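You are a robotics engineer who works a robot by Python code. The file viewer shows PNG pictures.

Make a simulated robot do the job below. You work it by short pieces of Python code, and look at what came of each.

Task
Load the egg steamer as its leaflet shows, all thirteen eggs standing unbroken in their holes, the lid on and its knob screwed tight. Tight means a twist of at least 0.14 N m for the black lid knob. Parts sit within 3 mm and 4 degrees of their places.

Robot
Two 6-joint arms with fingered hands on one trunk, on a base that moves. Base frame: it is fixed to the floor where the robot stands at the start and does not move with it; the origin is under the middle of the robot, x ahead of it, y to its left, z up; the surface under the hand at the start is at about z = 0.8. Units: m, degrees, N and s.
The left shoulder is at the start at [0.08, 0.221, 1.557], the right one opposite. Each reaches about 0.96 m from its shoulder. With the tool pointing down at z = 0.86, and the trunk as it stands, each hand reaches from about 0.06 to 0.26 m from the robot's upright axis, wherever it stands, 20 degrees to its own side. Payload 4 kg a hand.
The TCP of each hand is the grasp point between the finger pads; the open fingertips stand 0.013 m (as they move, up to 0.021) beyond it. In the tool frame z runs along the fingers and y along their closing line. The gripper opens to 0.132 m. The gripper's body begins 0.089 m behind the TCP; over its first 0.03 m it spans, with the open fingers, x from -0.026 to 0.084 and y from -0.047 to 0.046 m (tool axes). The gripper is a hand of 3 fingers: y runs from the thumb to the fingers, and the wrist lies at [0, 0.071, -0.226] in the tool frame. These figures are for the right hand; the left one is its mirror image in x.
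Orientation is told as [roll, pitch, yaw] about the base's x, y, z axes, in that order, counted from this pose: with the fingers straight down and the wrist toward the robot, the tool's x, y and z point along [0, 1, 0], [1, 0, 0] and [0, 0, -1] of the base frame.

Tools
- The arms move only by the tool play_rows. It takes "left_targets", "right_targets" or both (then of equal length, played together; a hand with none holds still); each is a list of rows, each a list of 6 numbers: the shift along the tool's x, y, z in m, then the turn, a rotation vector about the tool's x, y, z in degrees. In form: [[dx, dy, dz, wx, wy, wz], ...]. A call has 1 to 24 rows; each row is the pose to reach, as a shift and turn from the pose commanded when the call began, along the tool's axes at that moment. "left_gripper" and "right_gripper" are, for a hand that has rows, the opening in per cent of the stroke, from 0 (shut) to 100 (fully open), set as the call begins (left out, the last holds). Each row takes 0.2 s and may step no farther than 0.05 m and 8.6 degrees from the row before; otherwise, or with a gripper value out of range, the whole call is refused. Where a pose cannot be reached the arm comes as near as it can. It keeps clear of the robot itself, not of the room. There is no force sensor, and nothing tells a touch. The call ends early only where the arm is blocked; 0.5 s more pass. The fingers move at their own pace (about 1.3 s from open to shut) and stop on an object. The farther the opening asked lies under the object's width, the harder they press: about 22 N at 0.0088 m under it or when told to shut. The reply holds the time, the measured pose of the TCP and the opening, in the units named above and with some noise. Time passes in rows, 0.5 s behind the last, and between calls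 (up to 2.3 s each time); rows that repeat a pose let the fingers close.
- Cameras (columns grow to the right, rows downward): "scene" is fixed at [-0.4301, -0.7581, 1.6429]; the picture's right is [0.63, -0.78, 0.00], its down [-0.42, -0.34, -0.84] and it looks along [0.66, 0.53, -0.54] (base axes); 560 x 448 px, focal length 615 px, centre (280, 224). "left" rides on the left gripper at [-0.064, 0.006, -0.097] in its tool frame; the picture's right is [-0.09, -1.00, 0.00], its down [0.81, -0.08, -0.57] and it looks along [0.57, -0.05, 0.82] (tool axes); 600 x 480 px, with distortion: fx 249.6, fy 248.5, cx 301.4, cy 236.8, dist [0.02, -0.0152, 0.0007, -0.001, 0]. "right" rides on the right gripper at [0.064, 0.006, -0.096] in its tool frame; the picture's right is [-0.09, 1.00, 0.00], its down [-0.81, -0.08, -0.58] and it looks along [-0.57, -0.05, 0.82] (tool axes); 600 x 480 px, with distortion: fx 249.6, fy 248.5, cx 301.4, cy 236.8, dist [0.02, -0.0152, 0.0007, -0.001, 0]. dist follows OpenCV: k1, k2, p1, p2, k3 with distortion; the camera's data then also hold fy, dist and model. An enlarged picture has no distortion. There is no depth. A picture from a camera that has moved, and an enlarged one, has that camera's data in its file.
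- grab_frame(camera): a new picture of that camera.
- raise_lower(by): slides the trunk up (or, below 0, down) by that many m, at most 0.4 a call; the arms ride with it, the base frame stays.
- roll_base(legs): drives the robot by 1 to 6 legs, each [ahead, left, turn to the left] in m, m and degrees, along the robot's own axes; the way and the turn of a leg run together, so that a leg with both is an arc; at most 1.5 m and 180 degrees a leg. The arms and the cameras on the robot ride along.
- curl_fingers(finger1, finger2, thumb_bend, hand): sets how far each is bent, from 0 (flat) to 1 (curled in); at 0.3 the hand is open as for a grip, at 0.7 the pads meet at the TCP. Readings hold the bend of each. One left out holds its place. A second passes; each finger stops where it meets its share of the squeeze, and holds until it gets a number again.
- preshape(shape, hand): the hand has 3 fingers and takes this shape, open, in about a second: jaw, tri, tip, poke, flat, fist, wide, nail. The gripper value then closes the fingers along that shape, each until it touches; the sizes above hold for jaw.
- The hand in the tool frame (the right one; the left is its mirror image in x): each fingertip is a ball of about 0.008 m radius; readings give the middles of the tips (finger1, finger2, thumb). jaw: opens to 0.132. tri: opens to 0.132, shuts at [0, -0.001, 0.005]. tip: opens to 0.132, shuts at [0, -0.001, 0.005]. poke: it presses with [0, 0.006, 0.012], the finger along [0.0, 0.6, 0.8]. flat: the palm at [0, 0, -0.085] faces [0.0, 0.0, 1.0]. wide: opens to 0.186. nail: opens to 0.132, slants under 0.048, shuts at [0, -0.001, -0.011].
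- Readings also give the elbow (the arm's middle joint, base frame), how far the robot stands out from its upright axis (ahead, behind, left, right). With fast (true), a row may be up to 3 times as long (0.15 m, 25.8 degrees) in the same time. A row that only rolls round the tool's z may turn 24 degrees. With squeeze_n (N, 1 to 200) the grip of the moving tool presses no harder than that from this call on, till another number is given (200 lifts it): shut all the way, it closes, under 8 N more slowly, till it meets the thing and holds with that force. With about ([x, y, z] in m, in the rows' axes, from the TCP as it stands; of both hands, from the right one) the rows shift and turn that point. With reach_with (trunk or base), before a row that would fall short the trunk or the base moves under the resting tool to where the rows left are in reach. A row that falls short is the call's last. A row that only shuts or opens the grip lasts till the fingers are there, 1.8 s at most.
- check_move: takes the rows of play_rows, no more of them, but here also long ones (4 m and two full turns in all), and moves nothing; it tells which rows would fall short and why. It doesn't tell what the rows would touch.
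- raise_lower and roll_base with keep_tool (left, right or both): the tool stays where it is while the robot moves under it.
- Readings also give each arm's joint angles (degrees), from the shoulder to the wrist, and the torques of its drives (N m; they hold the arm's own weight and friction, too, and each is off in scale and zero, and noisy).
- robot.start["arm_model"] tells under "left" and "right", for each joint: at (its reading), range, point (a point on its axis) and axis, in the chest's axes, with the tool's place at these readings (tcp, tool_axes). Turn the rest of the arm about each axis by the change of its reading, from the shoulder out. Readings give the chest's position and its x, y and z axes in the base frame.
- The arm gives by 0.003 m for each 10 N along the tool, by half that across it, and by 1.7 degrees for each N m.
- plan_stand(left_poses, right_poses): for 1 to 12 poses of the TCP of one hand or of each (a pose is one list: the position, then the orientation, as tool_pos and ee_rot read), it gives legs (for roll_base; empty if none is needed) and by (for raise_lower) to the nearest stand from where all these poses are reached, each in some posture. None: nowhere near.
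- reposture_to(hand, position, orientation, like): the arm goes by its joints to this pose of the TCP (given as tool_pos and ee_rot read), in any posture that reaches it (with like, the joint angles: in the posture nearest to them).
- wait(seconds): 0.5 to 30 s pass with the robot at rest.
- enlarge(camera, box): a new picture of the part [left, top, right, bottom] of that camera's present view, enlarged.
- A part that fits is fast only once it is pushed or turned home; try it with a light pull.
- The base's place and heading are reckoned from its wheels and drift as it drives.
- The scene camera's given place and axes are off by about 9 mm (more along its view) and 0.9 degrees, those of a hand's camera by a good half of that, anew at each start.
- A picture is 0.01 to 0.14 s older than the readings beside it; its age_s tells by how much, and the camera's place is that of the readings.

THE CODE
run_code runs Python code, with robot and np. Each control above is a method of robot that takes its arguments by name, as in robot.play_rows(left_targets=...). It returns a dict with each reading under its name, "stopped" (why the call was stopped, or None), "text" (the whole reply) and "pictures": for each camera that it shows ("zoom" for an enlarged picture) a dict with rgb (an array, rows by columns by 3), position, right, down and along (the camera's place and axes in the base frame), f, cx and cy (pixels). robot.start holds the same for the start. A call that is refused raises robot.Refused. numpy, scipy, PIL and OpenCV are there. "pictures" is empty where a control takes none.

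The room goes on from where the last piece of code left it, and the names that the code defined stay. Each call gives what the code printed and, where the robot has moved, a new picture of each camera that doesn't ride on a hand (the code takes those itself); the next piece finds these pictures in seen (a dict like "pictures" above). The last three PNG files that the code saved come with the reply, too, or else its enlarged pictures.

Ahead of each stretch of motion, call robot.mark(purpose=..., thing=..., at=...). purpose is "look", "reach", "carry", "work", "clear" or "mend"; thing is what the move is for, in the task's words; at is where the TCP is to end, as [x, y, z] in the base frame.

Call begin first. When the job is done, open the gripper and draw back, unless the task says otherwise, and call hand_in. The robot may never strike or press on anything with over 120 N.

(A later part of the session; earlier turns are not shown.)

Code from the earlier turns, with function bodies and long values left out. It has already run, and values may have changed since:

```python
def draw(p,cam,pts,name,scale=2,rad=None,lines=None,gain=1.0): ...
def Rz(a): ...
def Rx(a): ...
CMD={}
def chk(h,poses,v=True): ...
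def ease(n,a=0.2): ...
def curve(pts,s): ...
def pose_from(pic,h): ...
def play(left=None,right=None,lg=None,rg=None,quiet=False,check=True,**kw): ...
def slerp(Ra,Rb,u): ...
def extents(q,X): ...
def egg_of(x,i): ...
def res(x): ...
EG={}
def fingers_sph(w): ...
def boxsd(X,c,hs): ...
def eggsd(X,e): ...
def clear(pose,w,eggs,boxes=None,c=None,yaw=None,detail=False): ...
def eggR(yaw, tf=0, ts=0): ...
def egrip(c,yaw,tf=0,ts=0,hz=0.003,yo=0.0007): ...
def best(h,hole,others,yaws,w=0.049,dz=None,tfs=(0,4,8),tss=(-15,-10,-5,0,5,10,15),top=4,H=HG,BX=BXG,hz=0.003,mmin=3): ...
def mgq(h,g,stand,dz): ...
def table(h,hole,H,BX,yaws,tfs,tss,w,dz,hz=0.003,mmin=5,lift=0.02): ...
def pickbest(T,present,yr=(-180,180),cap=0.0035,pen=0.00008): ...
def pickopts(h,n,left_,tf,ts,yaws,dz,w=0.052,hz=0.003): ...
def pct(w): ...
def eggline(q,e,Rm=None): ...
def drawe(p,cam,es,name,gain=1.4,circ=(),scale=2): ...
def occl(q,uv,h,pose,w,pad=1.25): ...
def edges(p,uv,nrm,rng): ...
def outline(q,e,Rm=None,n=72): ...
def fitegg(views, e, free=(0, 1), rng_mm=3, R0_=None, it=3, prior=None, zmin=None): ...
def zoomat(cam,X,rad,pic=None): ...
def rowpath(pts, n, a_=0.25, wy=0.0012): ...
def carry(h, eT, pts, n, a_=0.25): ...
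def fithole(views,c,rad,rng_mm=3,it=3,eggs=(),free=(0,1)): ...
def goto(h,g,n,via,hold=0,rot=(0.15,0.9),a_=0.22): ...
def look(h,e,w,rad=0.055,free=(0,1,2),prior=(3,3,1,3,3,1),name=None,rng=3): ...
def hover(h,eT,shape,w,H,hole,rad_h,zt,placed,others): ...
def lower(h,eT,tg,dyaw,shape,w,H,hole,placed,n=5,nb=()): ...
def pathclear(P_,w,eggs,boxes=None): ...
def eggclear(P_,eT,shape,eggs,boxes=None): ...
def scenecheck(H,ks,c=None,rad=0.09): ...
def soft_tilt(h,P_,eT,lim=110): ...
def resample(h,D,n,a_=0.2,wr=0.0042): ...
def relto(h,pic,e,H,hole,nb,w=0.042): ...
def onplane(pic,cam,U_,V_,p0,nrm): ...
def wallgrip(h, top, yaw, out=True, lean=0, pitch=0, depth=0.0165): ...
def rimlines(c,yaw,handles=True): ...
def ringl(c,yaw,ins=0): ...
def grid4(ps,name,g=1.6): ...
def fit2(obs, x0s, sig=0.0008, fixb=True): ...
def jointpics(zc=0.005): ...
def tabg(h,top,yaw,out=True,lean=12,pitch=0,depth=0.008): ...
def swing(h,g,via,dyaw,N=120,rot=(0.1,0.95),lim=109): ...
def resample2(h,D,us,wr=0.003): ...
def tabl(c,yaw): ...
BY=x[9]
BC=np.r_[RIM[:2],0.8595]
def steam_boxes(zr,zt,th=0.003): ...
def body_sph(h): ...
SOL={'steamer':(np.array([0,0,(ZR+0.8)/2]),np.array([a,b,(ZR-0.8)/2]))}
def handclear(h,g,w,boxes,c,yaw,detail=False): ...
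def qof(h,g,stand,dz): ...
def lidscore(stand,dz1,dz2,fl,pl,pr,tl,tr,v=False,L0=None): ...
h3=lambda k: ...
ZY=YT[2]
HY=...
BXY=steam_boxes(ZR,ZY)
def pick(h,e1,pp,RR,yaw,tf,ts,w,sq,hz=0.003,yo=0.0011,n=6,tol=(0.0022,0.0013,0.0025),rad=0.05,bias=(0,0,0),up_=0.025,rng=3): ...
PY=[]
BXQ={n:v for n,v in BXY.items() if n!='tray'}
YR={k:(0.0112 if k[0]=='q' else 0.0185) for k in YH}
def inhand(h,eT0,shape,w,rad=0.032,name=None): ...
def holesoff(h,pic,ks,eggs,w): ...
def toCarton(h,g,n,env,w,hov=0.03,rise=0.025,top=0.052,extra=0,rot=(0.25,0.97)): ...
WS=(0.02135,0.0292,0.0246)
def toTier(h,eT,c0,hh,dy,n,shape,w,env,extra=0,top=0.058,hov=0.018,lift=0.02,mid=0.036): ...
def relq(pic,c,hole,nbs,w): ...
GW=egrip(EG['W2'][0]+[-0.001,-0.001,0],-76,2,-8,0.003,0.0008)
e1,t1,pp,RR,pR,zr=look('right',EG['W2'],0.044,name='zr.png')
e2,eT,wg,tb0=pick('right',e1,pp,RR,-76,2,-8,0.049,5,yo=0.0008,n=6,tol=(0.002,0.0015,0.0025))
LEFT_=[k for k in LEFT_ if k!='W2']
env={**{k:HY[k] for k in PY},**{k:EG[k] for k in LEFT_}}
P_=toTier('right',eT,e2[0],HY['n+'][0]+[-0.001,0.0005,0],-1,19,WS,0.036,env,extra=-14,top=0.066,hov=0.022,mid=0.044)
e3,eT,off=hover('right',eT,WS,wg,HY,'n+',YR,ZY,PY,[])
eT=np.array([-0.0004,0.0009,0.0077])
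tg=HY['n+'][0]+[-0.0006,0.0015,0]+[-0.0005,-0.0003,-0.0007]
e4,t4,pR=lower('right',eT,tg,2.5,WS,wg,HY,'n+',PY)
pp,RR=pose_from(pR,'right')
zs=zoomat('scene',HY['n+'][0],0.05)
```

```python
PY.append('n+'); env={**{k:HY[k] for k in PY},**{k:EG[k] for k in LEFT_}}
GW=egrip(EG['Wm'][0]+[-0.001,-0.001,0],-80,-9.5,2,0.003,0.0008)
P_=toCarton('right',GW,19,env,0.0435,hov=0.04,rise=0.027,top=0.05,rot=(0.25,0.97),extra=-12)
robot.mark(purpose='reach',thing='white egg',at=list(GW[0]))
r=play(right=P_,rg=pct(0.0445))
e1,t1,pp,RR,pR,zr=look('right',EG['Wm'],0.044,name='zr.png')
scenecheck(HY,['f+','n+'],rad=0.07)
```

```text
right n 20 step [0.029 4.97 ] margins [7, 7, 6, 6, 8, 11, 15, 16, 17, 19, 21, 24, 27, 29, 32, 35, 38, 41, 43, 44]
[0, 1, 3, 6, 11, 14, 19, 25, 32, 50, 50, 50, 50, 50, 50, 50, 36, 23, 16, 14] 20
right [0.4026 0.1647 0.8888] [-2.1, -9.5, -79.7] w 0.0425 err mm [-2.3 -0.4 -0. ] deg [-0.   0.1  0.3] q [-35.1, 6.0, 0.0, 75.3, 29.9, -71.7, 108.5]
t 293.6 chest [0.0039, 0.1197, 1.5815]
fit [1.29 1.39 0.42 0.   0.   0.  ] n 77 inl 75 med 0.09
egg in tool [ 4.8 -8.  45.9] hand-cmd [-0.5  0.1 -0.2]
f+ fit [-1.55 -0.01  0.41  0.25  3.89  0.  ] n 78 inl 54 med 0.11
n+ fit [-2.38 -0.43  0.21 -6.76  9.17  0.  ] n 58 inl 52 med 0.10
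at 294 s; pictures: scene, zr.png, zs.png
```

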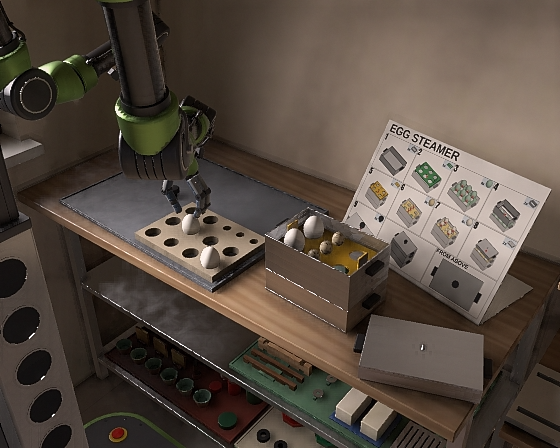

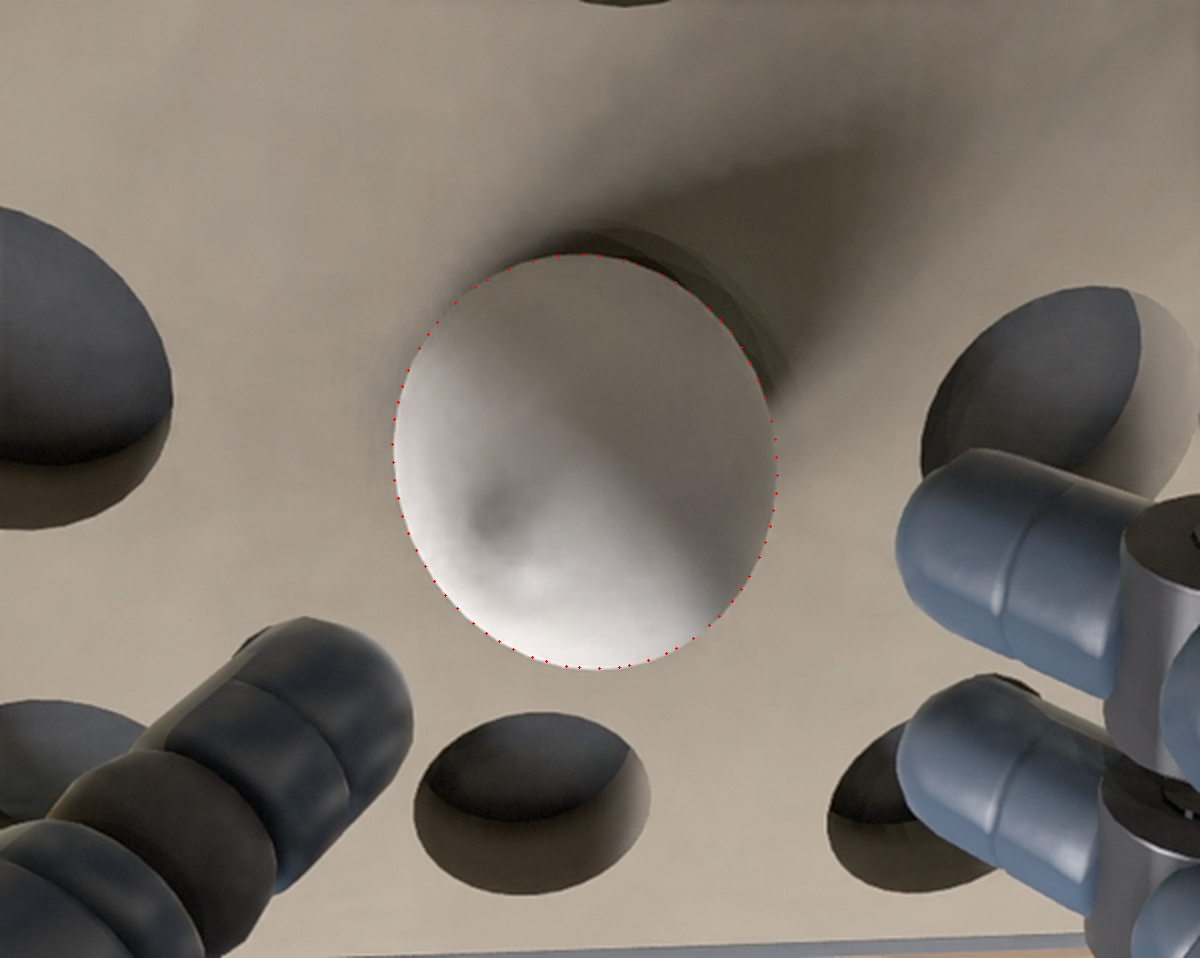

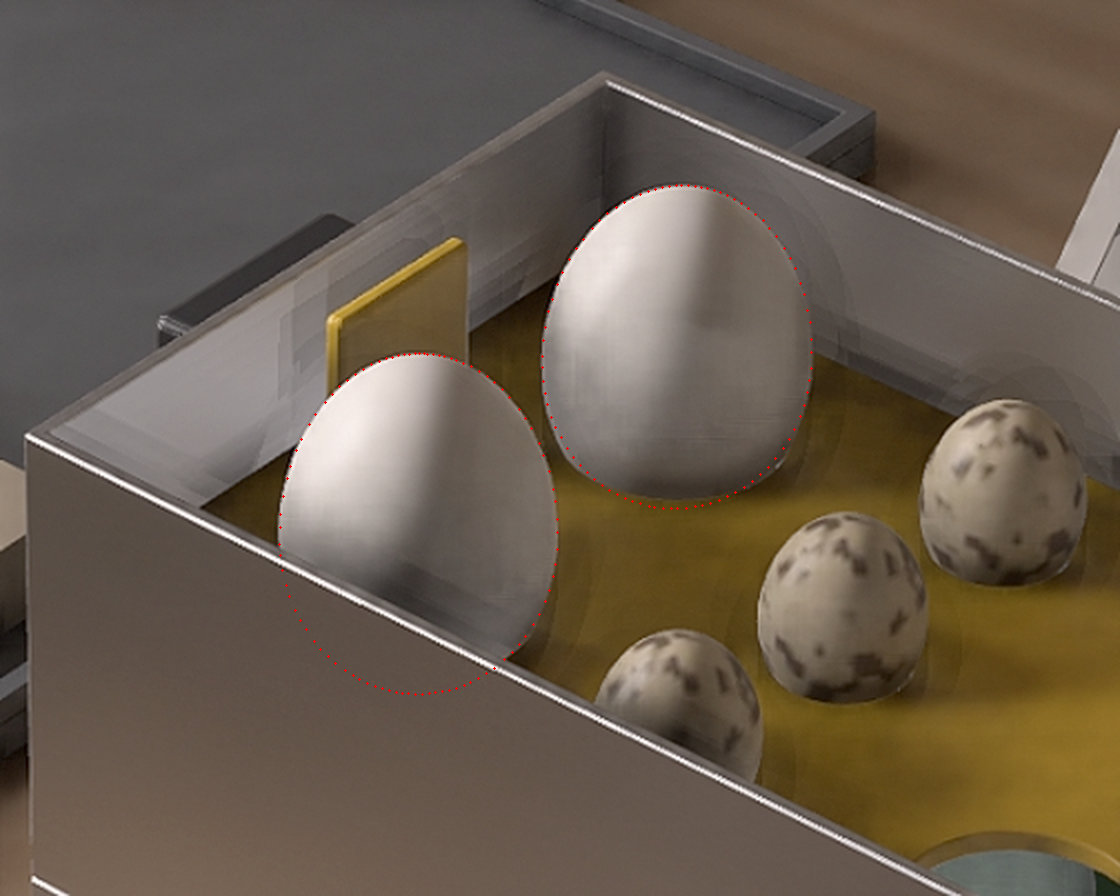

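```python
e2,eT,wg,tb0=pick('right',e1,pp,RR,-80,-9.5,2,0.049,5,hz=0.003,yo=0.0008,n=6,tol=(0.002,0.0015,0.002))
assert 0.031<wg<0.039
LEFT_=[k for k in LEFT_ if k!='Wm']; env={**{k:HY[k] for k in PY},**{k:EG[k] for k in LEFT_}}
P_=toTier('right',eT,e2[0],HY['f-'][0]+[-0.001,0.002,0],-2,22,WS,0.036,env,extra=-16,top=0.068,hov=0.024,mid=0.046)
robot.mark(purpose='carry',thing='white egg',at=list(HY['f-'][0]+[0,0,0.007]))
r=play(right=P_)
e3,eT3,off=hover('right',eT,WS,wg,HY,'f-',YR,ZY,PY,['n-'])
pR=robot.grab_frame(camera='right')['pictures']['right']; relq(pR,e3[0],'f-',['qm'],wg)
```

```text
fit [-0.92 -0.73 -0.03  0.    0.    0.  ] n 74 inl 72 med 0.14
egg in tool [0.4 1.1 8.7] hand-cmd [-1.4  0.2  1. ]
off [0.3 0.8 1.2] w 0.0463
fit [-0.47 -0.18 -1.02  0.76 -4.5   0.  ] n 73 inl 72 med 0.04
grip w 0.0344 [[0.012, 0.0252, 0.0044], [-0.0119, 0.0261, 0.0051], [-0.0005, -0.0262, 0.0034]]
fit [-0.45 -0.08 -0.62  0.68 -4.91  0.  ] n 51 inl 51 med 0.04
egg in tool [-0.  1.  9.] hand-cmd [ 0.  -0.1 -0.3]
right n 22 step [0.034 5.687] margins [50, 48, 45, 41, 36, 32, 28, 25, 22, 20, 17, 15, 13, 11, 9, 8, 6, 4, 3, 3, 4, 4]
[50, 50, 50, 50, 50, 50, 50, 50, 50, 50, 50, 47, 38, 38, 30, 38, 50, 43, 31, 20, 12, 10] [50, 50, 50, 50, 50, 50, 50, 50, 50, 50, 50, 31, 23, 16, 20, 34, 41, 34, 23, 17, 14, 14] 28
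right [ 0.4602 -0.2622  0.9637] [-1.9, -9.3, -82.1] w 0.034 err mm [ 0.5 -0.2  1.7] deg [-0.1 -0.   0.1] q [26.2, 8.0, 0.0, 85.5, 26.0, -110.9, 62.3]
t 301.2 chest [0.0042, 0.117, 1.5806]
fit [ 0.25 -0.06 -0.56 -0.85 -6.15  0.  ] n 55 inl 54 med 0.06
egg in tool [0.2 1.  9.5] hand-cmd [-0.3 -0.2  1.4]
f- hole [-2.44  1.1   0.    0.  ] n 43 inl 41 med 0.08
n- hole [0.89 0.85 0.   0.  ] n 40 inl 21 med 0.20
fit [-0.36  0.28  0.    0.    0.    0.  ] n 31 inl 30 med 0.08
egg vs hole [ 0.3  0.9 24.9]
at 301 s; pictures: scene, zg.png, zr.png
```

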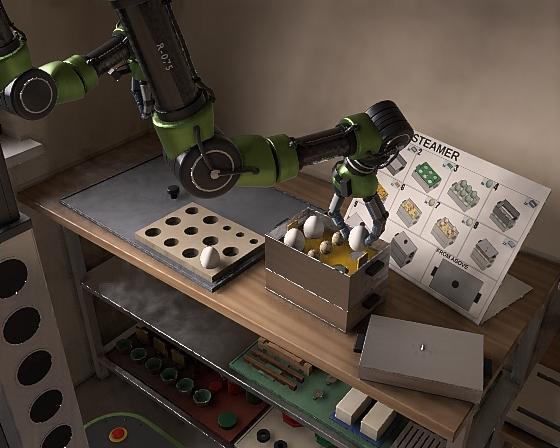

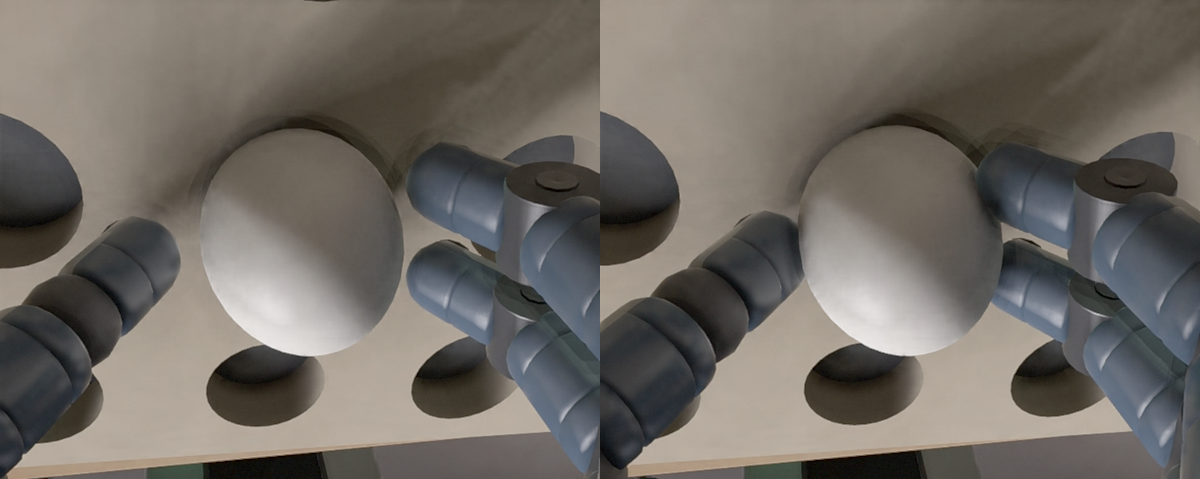

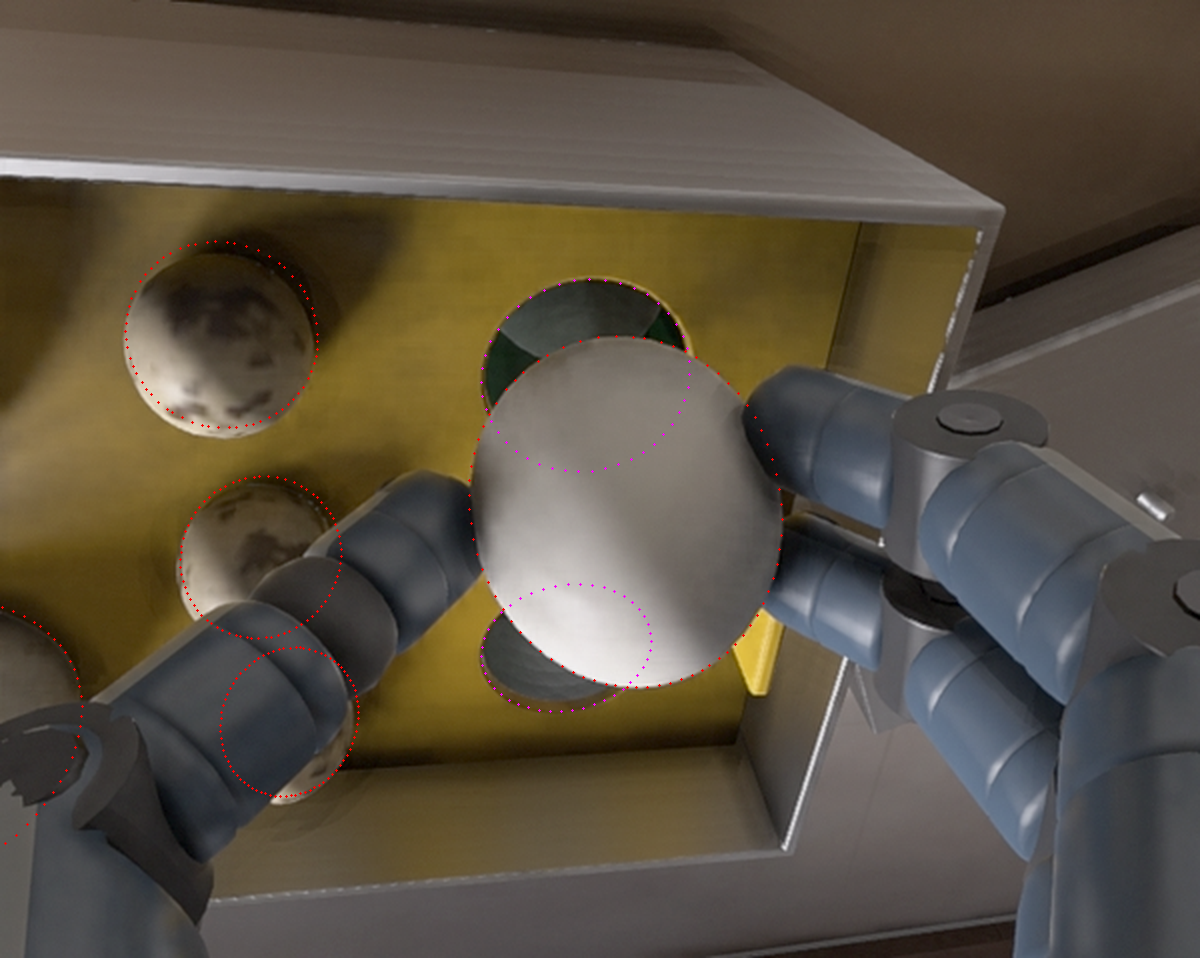

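```python
eT=np.array([0.0003,0.001,0.0086]); p0,R0_=CMD['right']; R1=Rx(1.2)@Rz(3)@R0_
tg=HY['f-'][0]+[-0.002,0.001,0]+[-0.0002,0.0,-0.0008]
c0=p0+R0_@eT; X=curve([c0,tg+[0,0,0.013],tg],ease(6,0.4)); P_=[(x_-slerp(R0_,R1,min(1,(i+1)/4))@eT,slerp(R0_,R1,min(1,(i+1)/4))) for i,x_ in enumerate(X)]
chk('right',P_); print([clear((p+[0.002,-0.001,0],Rm),0.035,{k:HY[k] for k in PY},BXY,BC,BY,True) for p,Rm in P_[2:]])
r=play(right=P_)
pR=robot.grab_frame(camera='right')['pictures']['right']; pp,RR=pose_from(pR,'right'); z=zoomat('right',pp+[0,0,-0.01],0.07,pR)
e4,_=fitegg([(z,'right',('right',(pp,RR),0.036))],(pp+RR@eT,*WS),free=(0,1,2,3,4),prior=[2,2,2,5,5,1]); print(RR.T@(e4[0]-pp)*1000); drawe(z,'right',[e4],'zl.png')
rel=relq(pR,pp+RR@eT,'f-',['qf'],wg)
zs=zoomat('scene',HY['f-'][0],0.05); drawe(zs,'scene',[HY[k] for k in PY+['f-']],'zs.png')
```

```text
right n 6 step [0.007 0.808] margins [4, 4, 5, 5, 6, 6]
['tab-1:f2.1 end-1:f11.5 side+1:f11.8 qf:t16.7', 'tab-1:f1.9 end-1:f8.1 side+1:f10.1 tray:t11.9', 'tab-1:f1.9 end-1:f5.9 tray:t7.3 side+1:f9.2', 'tab-1:f1.9 end-1:f5.4 tray:t5.7 side+1:f8.8']
right [ 0.459  -0.2643  0.9377] [-1.5, -8.3, -79.3] w 0.034 err mm [ 1.  -1.1  0.8] deg [-0.  -0.1 -0. ] q [26.7, 8.9, 0.0, 80.0, 25.3, -108.6, 57.1]
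t 302.8 chest [0.0026, 0.1184, 1.5813]
fit [-0.15 -0.01 -0.02  0.08 -4.03  0.  ] n 53 inl 49 med 0.05
[0.1491 0.9806 8.6168]
fit [0.72 0.1  0.   0.   0.   0.  ] n 72 inl 70 med 0.05
egg vs hole [0.5 0.2 0.7]
at 303 s; pictures: scene, zl.png, zs.png
```

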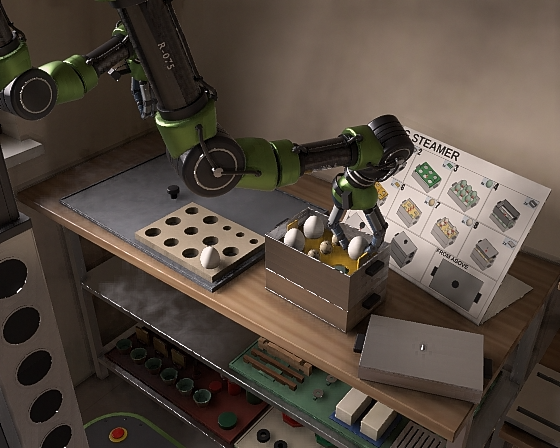

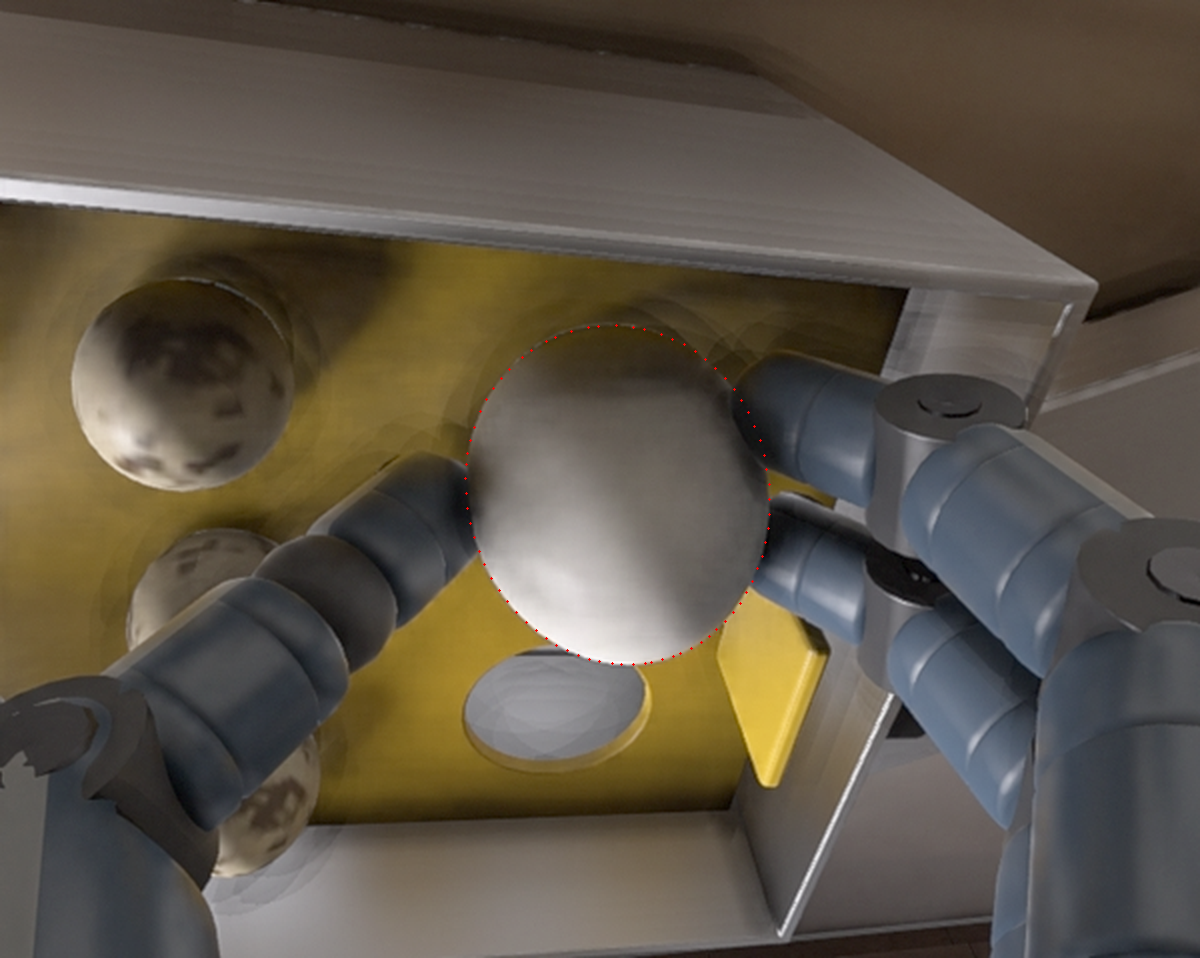

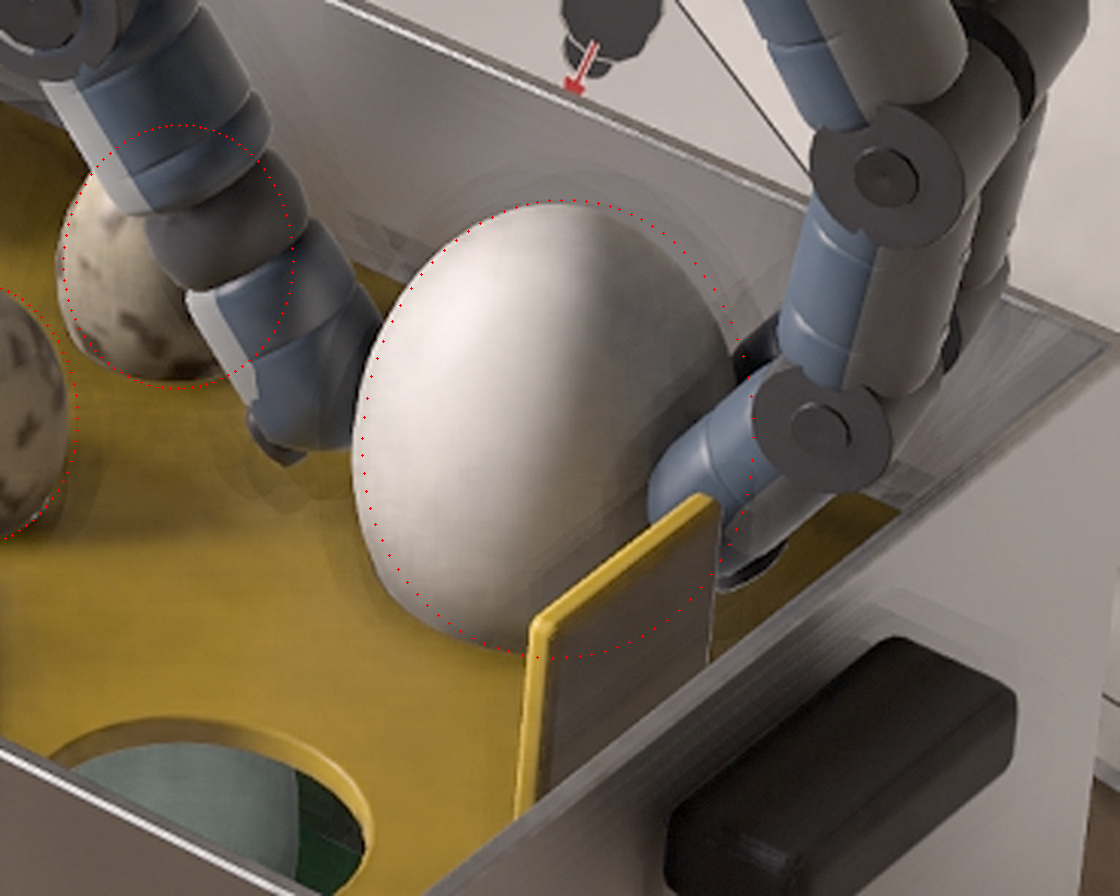

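```python
def toCarton(h,g,n,env,w,hov=0.03,rise=0.025,top=0.052,extra=0,rot=(0.25,0.97),z0=0.02):
    p0,R0_=CMD[h]
    D_=goto(h,(g[0]+[0,0,hov],g[1]),100,[p0+[0,0,rise],p0+[0,0.022,top],[(p0[0]+g[0][0])/2,max(-0.075,p0[1]+0.06),p0[2]+top-0.002],g[0]+[0,-0.012,hov+0.04]],rot=rot)
    if extra: D_=[(p,Rz(extra*np.clip((p[2]-p0[2]-z0)/0.03,0,1)*np.clip((0.0-p[1])/0.15,0,1))@Rm) for p,Rm in D_]
    P_=[CMD[h]]+resample(h,D_,n,0.22); m=chk(h,P_); c1=pathclear(P_,w,env,BXQ); c3=[round(handclear(h,g_,w,{k:v for k,v in SOL.items() if k!='steamer'},BC,BY)*1000) for g_ in P_]; print(c1,min(c3))
    assert m>1 and min(c1[3:])>=0 and min(c3)>5
    return P_
PY.append('f-'); env={**{k:HY[k] for k in PY},**{k:EG[k] for k in LEFT_}}
GW=egrip(EG['W0'][0]+[-0.001,-0.001,0],-104,-9.5,-6,0.0035,0.0008)
P_=toCarton('right',GW,20,env,0.0425,hov=0.04,rise=0.032,top=0.058,rot=(0.15,0.9),extra=-11)
robot.mark(purpose='reach',thing='white egg',at=list(GW[0]))
r=play(right=P_,rg=pct(0.044))
e1,t1,pp,RR,pR,zr=look('right',EG['W0'],0.044,name='zr.png')
scenecheck(HY,['f+','n+','f-'],c=HY['qm'][0],rad=0.085)
```

```text
right n 21 step [0.029 4.62 ] margins [7, 6, 4, 3, 3, 4, 5, 7, 10, 14, 17, 21, 25, 31, 33, 34, 37, 42, 45, 47, 48]
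[-1, 0, 1, 9, 17, 26, 30, 24, 27, 30, 27, 34, 39, 40, 47, 50, 50, 34, 22, 16, 14] 11
right [0.3364 0.0346 0.8885] [6.2, -9.7, -103.9] w 0.042 err mm [ 0.3 -1.3 -0.8] deg [-0.2 -0.1  0.1] q [-26.8, -18.3, 0.0, 99.3, 22.6, -58.5, 119.9]
t 308.3 chest [0.0023, 0.1178, 1.5802]
fit [-0.33 -0.37 -0.18  0.    0.    0.  ] n 76 inl 75 med 0.08
egg in tool [-4.4 -7.6 46.4] hand-cmd [ 0.3 -0.4 -0.7]
f+ fit [-1.6  -0.06  0.54  0.67  3.58  0.  ] n 78 inl 55 med 0.12
n+ fit [-2.06 -0.34  0.07 -6.76  8.34  0.  ] n 58 inl 48 med 0.07
f- fit [-3.11 -0.78  0.14 -6.86  7.6   0.  ] n 73 inl 56 med 0.20
at 308 s; pictures: scene, zr.png, zs.png
```

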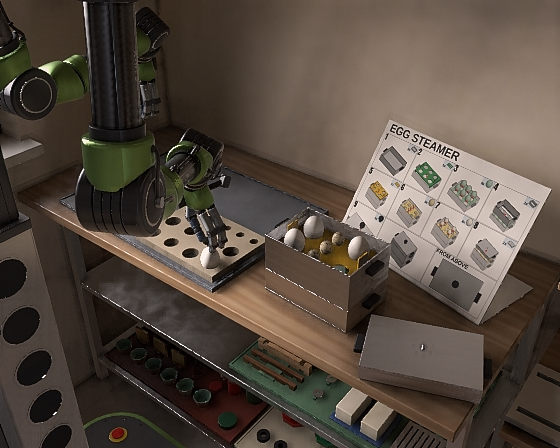

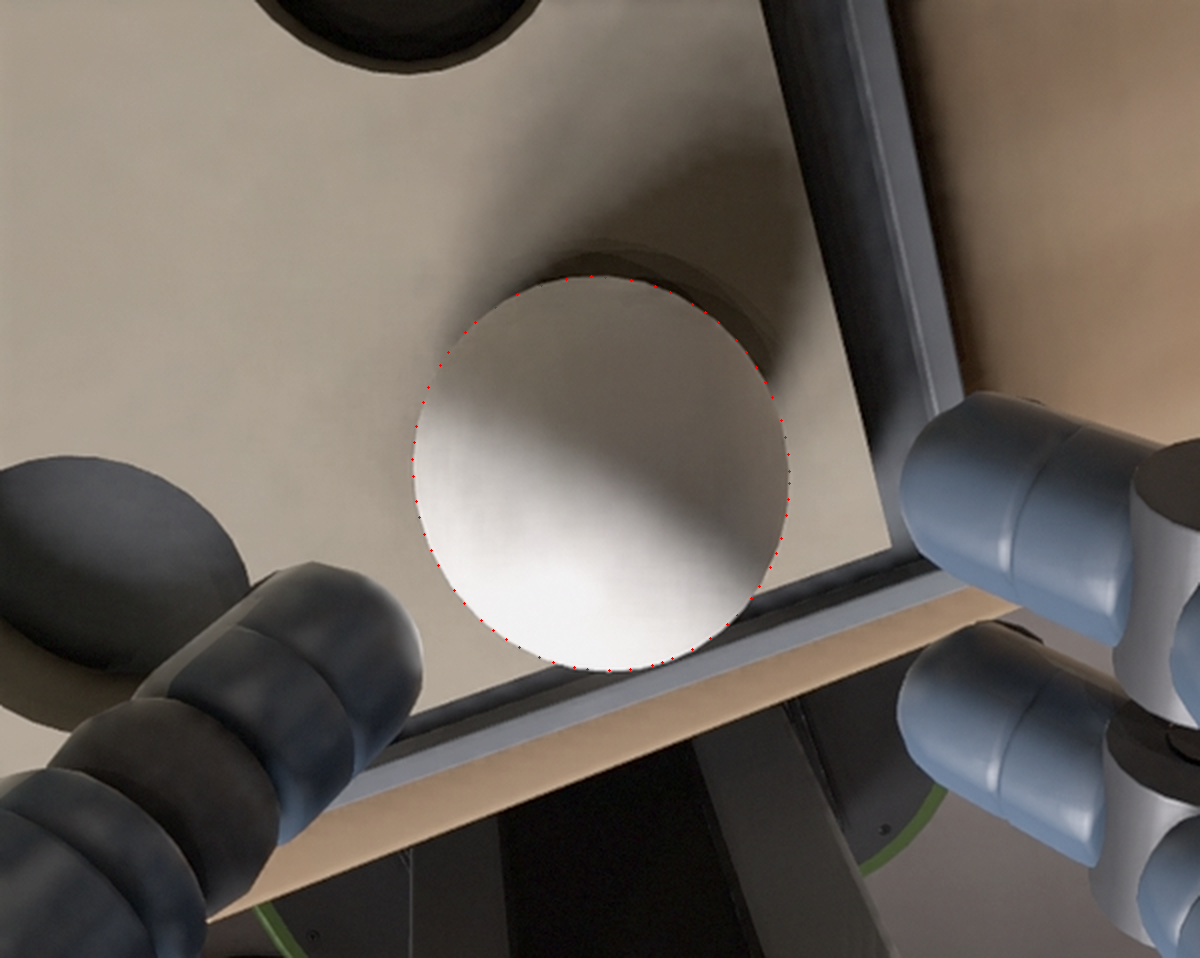

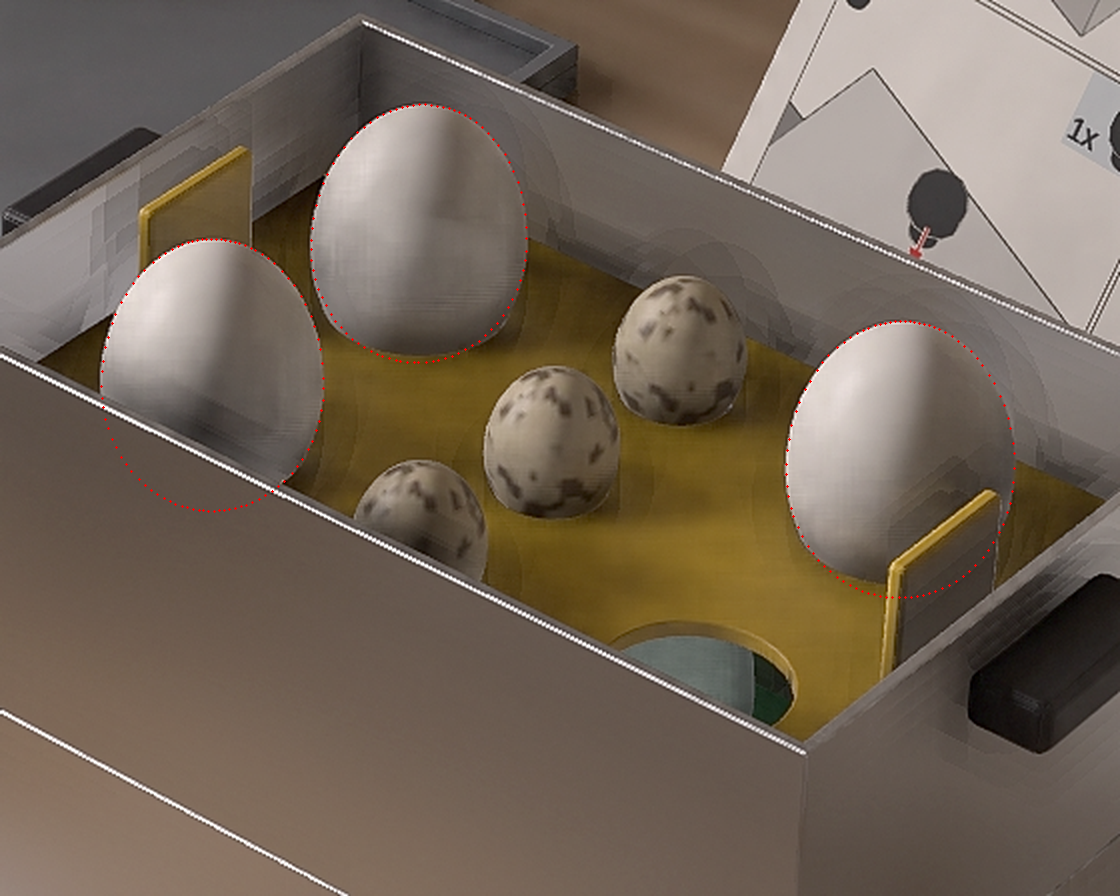

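```python
e2,eT,wg,tb0=pick('right',e1,pp,RR,-104,-9.5,-6,0.049,5,hz=0.0035,yo=0.0008,n=6,tol=(0.002,0.0015,0.002))
assert 0.031<wg<0.039
LEFT_=[]; env={k:HY[k] for k in PY}
P_=toTier('right',eT,e2[0],HY['n-'][0]+[-0.001,0.002,0],-2,20,WS,0.036,env,extra=0,top=0.07,hov=0.024,mid=0.046)
robot.mark(purpose='carry',thing='white egg',at=list(HY['n-'][0]+[0,0,0.007]))
r=play(right=P_)
e3,eT3,off=hover('right',eT,WS,wg,HY,'n-',YR,ZY,PY,[])
pR=robot.grab_frame(camera='right')['pictures']['right']; relq(pR,e3[0],'n-',['qm','f-'],wg)
```

```text
fit [0.78 0.41 0.84 0.   0.   0.  ] n 75 inl 72 med 0.13
egg in tool [-0.8 -0.5  7.9] hand-cmd [ 1.1 -0.4  0.9]
off [-0.5 -0.7 -0.1] w 0.0471
fit [-0.22  0.01 -0.73 -0.49 -3.13  0.  ] n 75 inl 71 med 0.04
grip w 0.0355 [[0.0124, 0.0246, 0.0044], [-0.012, 0.0255, 0.0046], [0.0001, -0.0272, 0.0036]]
fit [-0.33 -0.11 -0.7  -0.97 -4.17  0.  ] n 54 inl 52 med 0.04
egg in tool [-0.6 -0.1  8.3] hand-cmd [-0.5  0.3 -0.4]
right n 20 step [0.028 0.244] margins [50, 50, 49, 45, 40, 35, 32, 29, 28, 28, 25, 22, 19, 16, 14, 12, 13, 15, 16, 17]
[50, 50, 50, 50, 50, 50, 50, 50, 50, 49, 42, 41, 33, 33, 46, 50, 38, 23, 14, 12] [50, 50, 50, 50, 50, 50, 50, 50, 46, 31, 27, 19, 18, 31, 36, 40, 28, 18, 14, 13] 28
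right [ 0.3964 -0.2597  0.9612] [6.0, -9.3, -106.2] w 0.0354 err mm [ 0.5  0.4 -0.3] deg [ 0.1 -0.4 -0.3] q [33.1, -7.0, 0.0, 101.7, 31.2, -98.1, 74.1]
t 315.6 chest [0.0033, 0.1182, 1.5818]
fit [ 0.26  0.08 -0.1  -1.85 -3.66  0.  ] n 55 inl 54 med 0.05
egg in tool [-0.4 -0.3  8.4] hand-cmd [-0.3  0.2 -0.8]
n- hole [-1.46  1.11  0.    0.  ] n 36 inl 30 med 0.14
fit [0.04 0.57 0.   0.   0.   0.  ] n 72 inl 71 med 0.09
fit [-0.5   0.65  0.    0.    0.    0.  ] n 65 inl 65 med 0.05
egg vs hole [ 0.3  1.2 23.1]
at 316 s; pictures: scene, zg.png, zr.png
```

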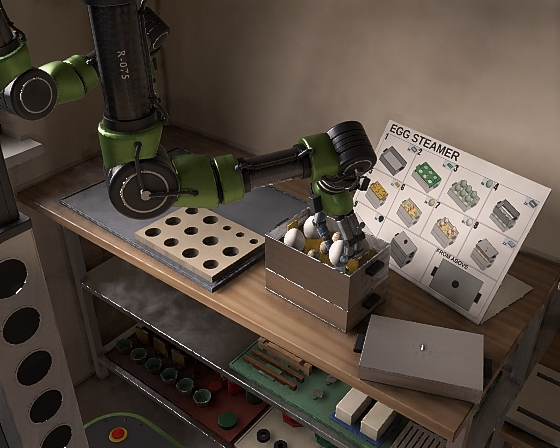

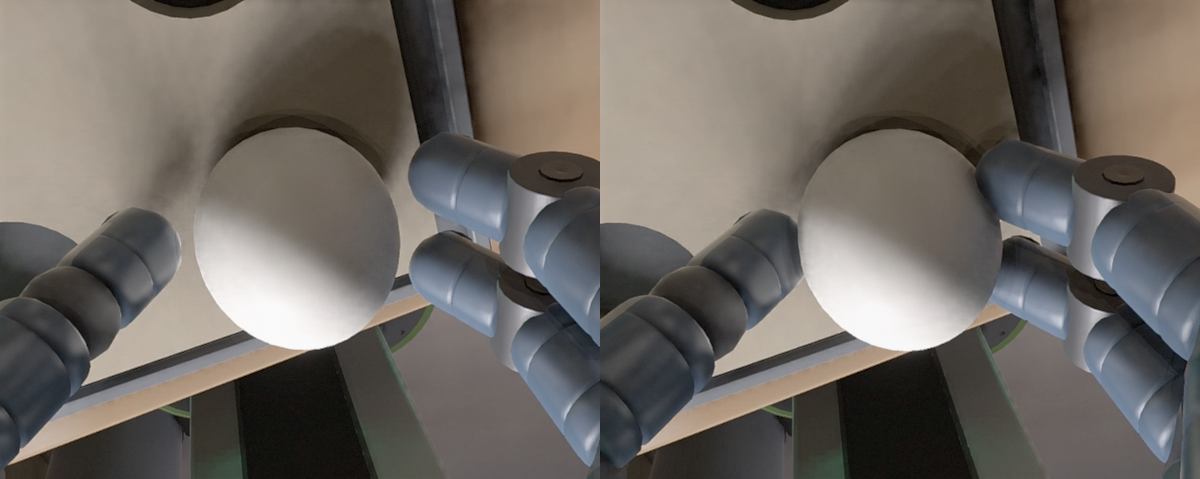

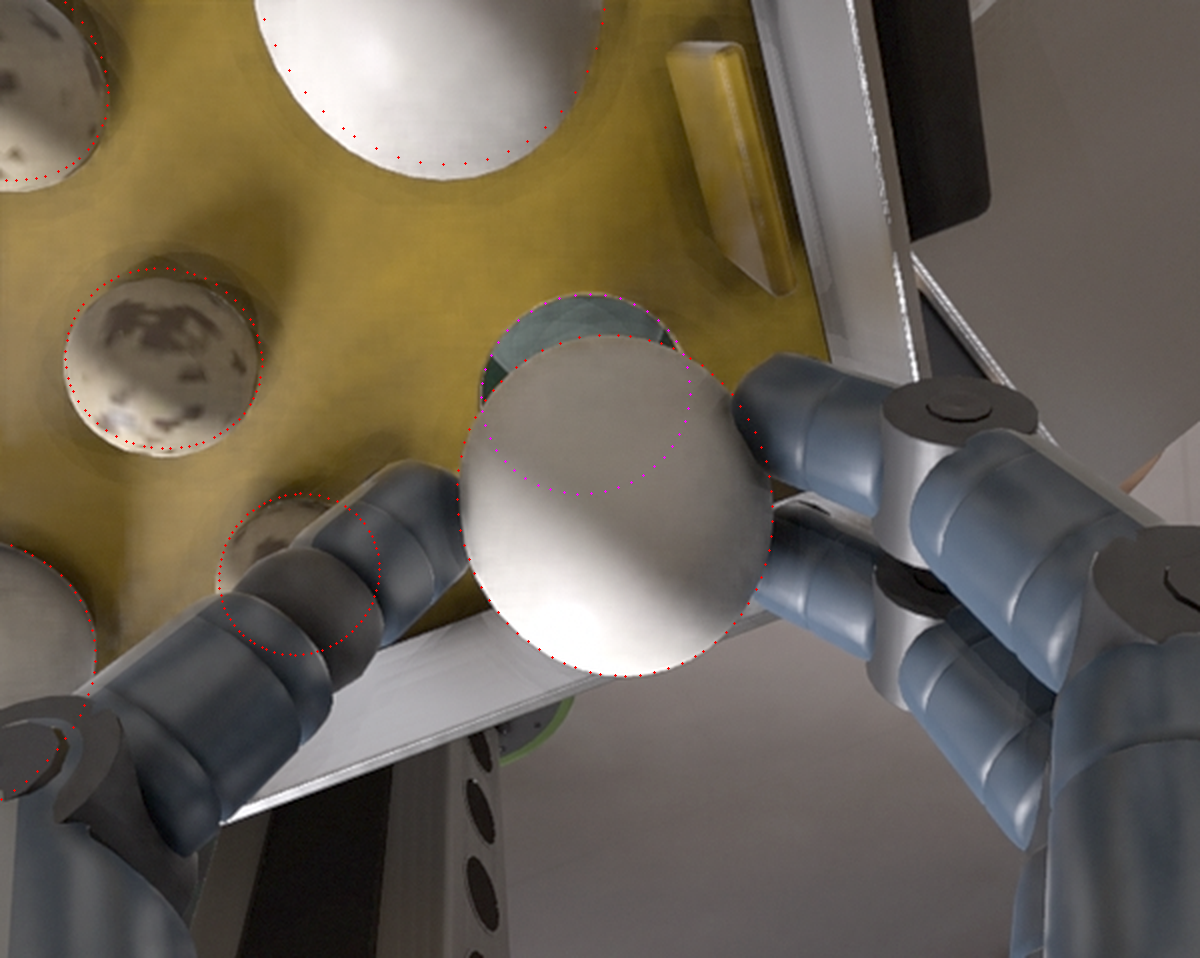

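```python
eT=np.array([-0.0003,-0.0002,0.0079]); p0,R0_=CMD['right']; R1=Rx(1.2)@Rz(0.5)@R0_
tg=HY['n-'][0]+[-0.0013,0.0011,0]+[-0.0003,0.0,-0.0012]
c0=p0+R0_@eT; X=curve([c0,tg+[0,0,0.013],tg],ease(6,0.4)); P_=[(x_-slerp(R0_,R1,min(1,(i+1)/4))@eT,slerp(R0_,R1,min(1,(i+1)/4))) for i,x_ in enumerate(X)]
chk('right',P_); print([clear((p,Rm),0.035,{k:HY[k] for k in PY},BXY,BC,BY,True) for p,Rm in P_[2:]])
r=play(right=P_)
pR=robot.grab_frame(camera='right')['pictures']['right']; pp,RR=pose_from(pR,'right'); z=zoomat('right',pp+[0,0,-0.01],0.07,pR)
e4,_=fitegg([(z,'right',('right',(pp,RR),0.036))],(pp+RR@eT,*WS),free=(0,1,2,3,4),prior=[2,2,2,5,5,1]); print(RR.T@(e4[0]-pp)*1000); drawe(z,'right',[e4],'zl.png')
rel=relq(pR,pp+RR@eT,'n-',['qm','f-'],wg)
zs=zoomat('scene',HY['n-'][0],0.05); drawe(zs,'scene',[HY[k] for k in PY+['n-']],'zs.png')
pL=robot.grab_frame(camera='left')['pictures']['left']; draw(pL,'left',[],'pL.png',gain=1.5)
```

```text
right n 6 step [0.007 0.325] margins [17, 18, 18, 19, 19, 20]
['tab-1:f5.0 side-1:f7.9 end-1:f10.8 qn:t14.9', 'tab-1:f4.9 side-1:f6.2 end-1:f7.8 tray:t10.6', 'tab-1:f4.9 side-1:f5.1 end-1:f5.8 tray:t6.3', 'side-1:f4.8 tray:t4.8 tab-1:f4.9 end-1:f5.3']
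right [ 0.3949 -0.2629  0.9385] [5.4, -8.3, -105.6] w 0.0354 err mm [-0.1 -1.7  2.6] deg [-0.   0.3  0. ] q [34.0, -6.1, 0.0, 97.0, 31.7, -96.2, 71.3]
t 317.3 chest [0.0036, 0.1185, 1.5819]
fit [ 0.44  0.33 -0.65 -0.67 -6.41  0.  ] n 54 inl 47 med 0.10
[-0.019  -0.7313  8.5075]
fit [-0.37  0.29  0.    0.    0.    0.  ] n 72 inl 66 med 0.09
fit [-0.95  0.04  0.    0.    0.    0.  ] n 61 inl 61 med 0.14
egg vs hole [-0.4 -0.2  1.4]
at 317 s; pictures: scene, zl.png, zs.png, pL.png
```

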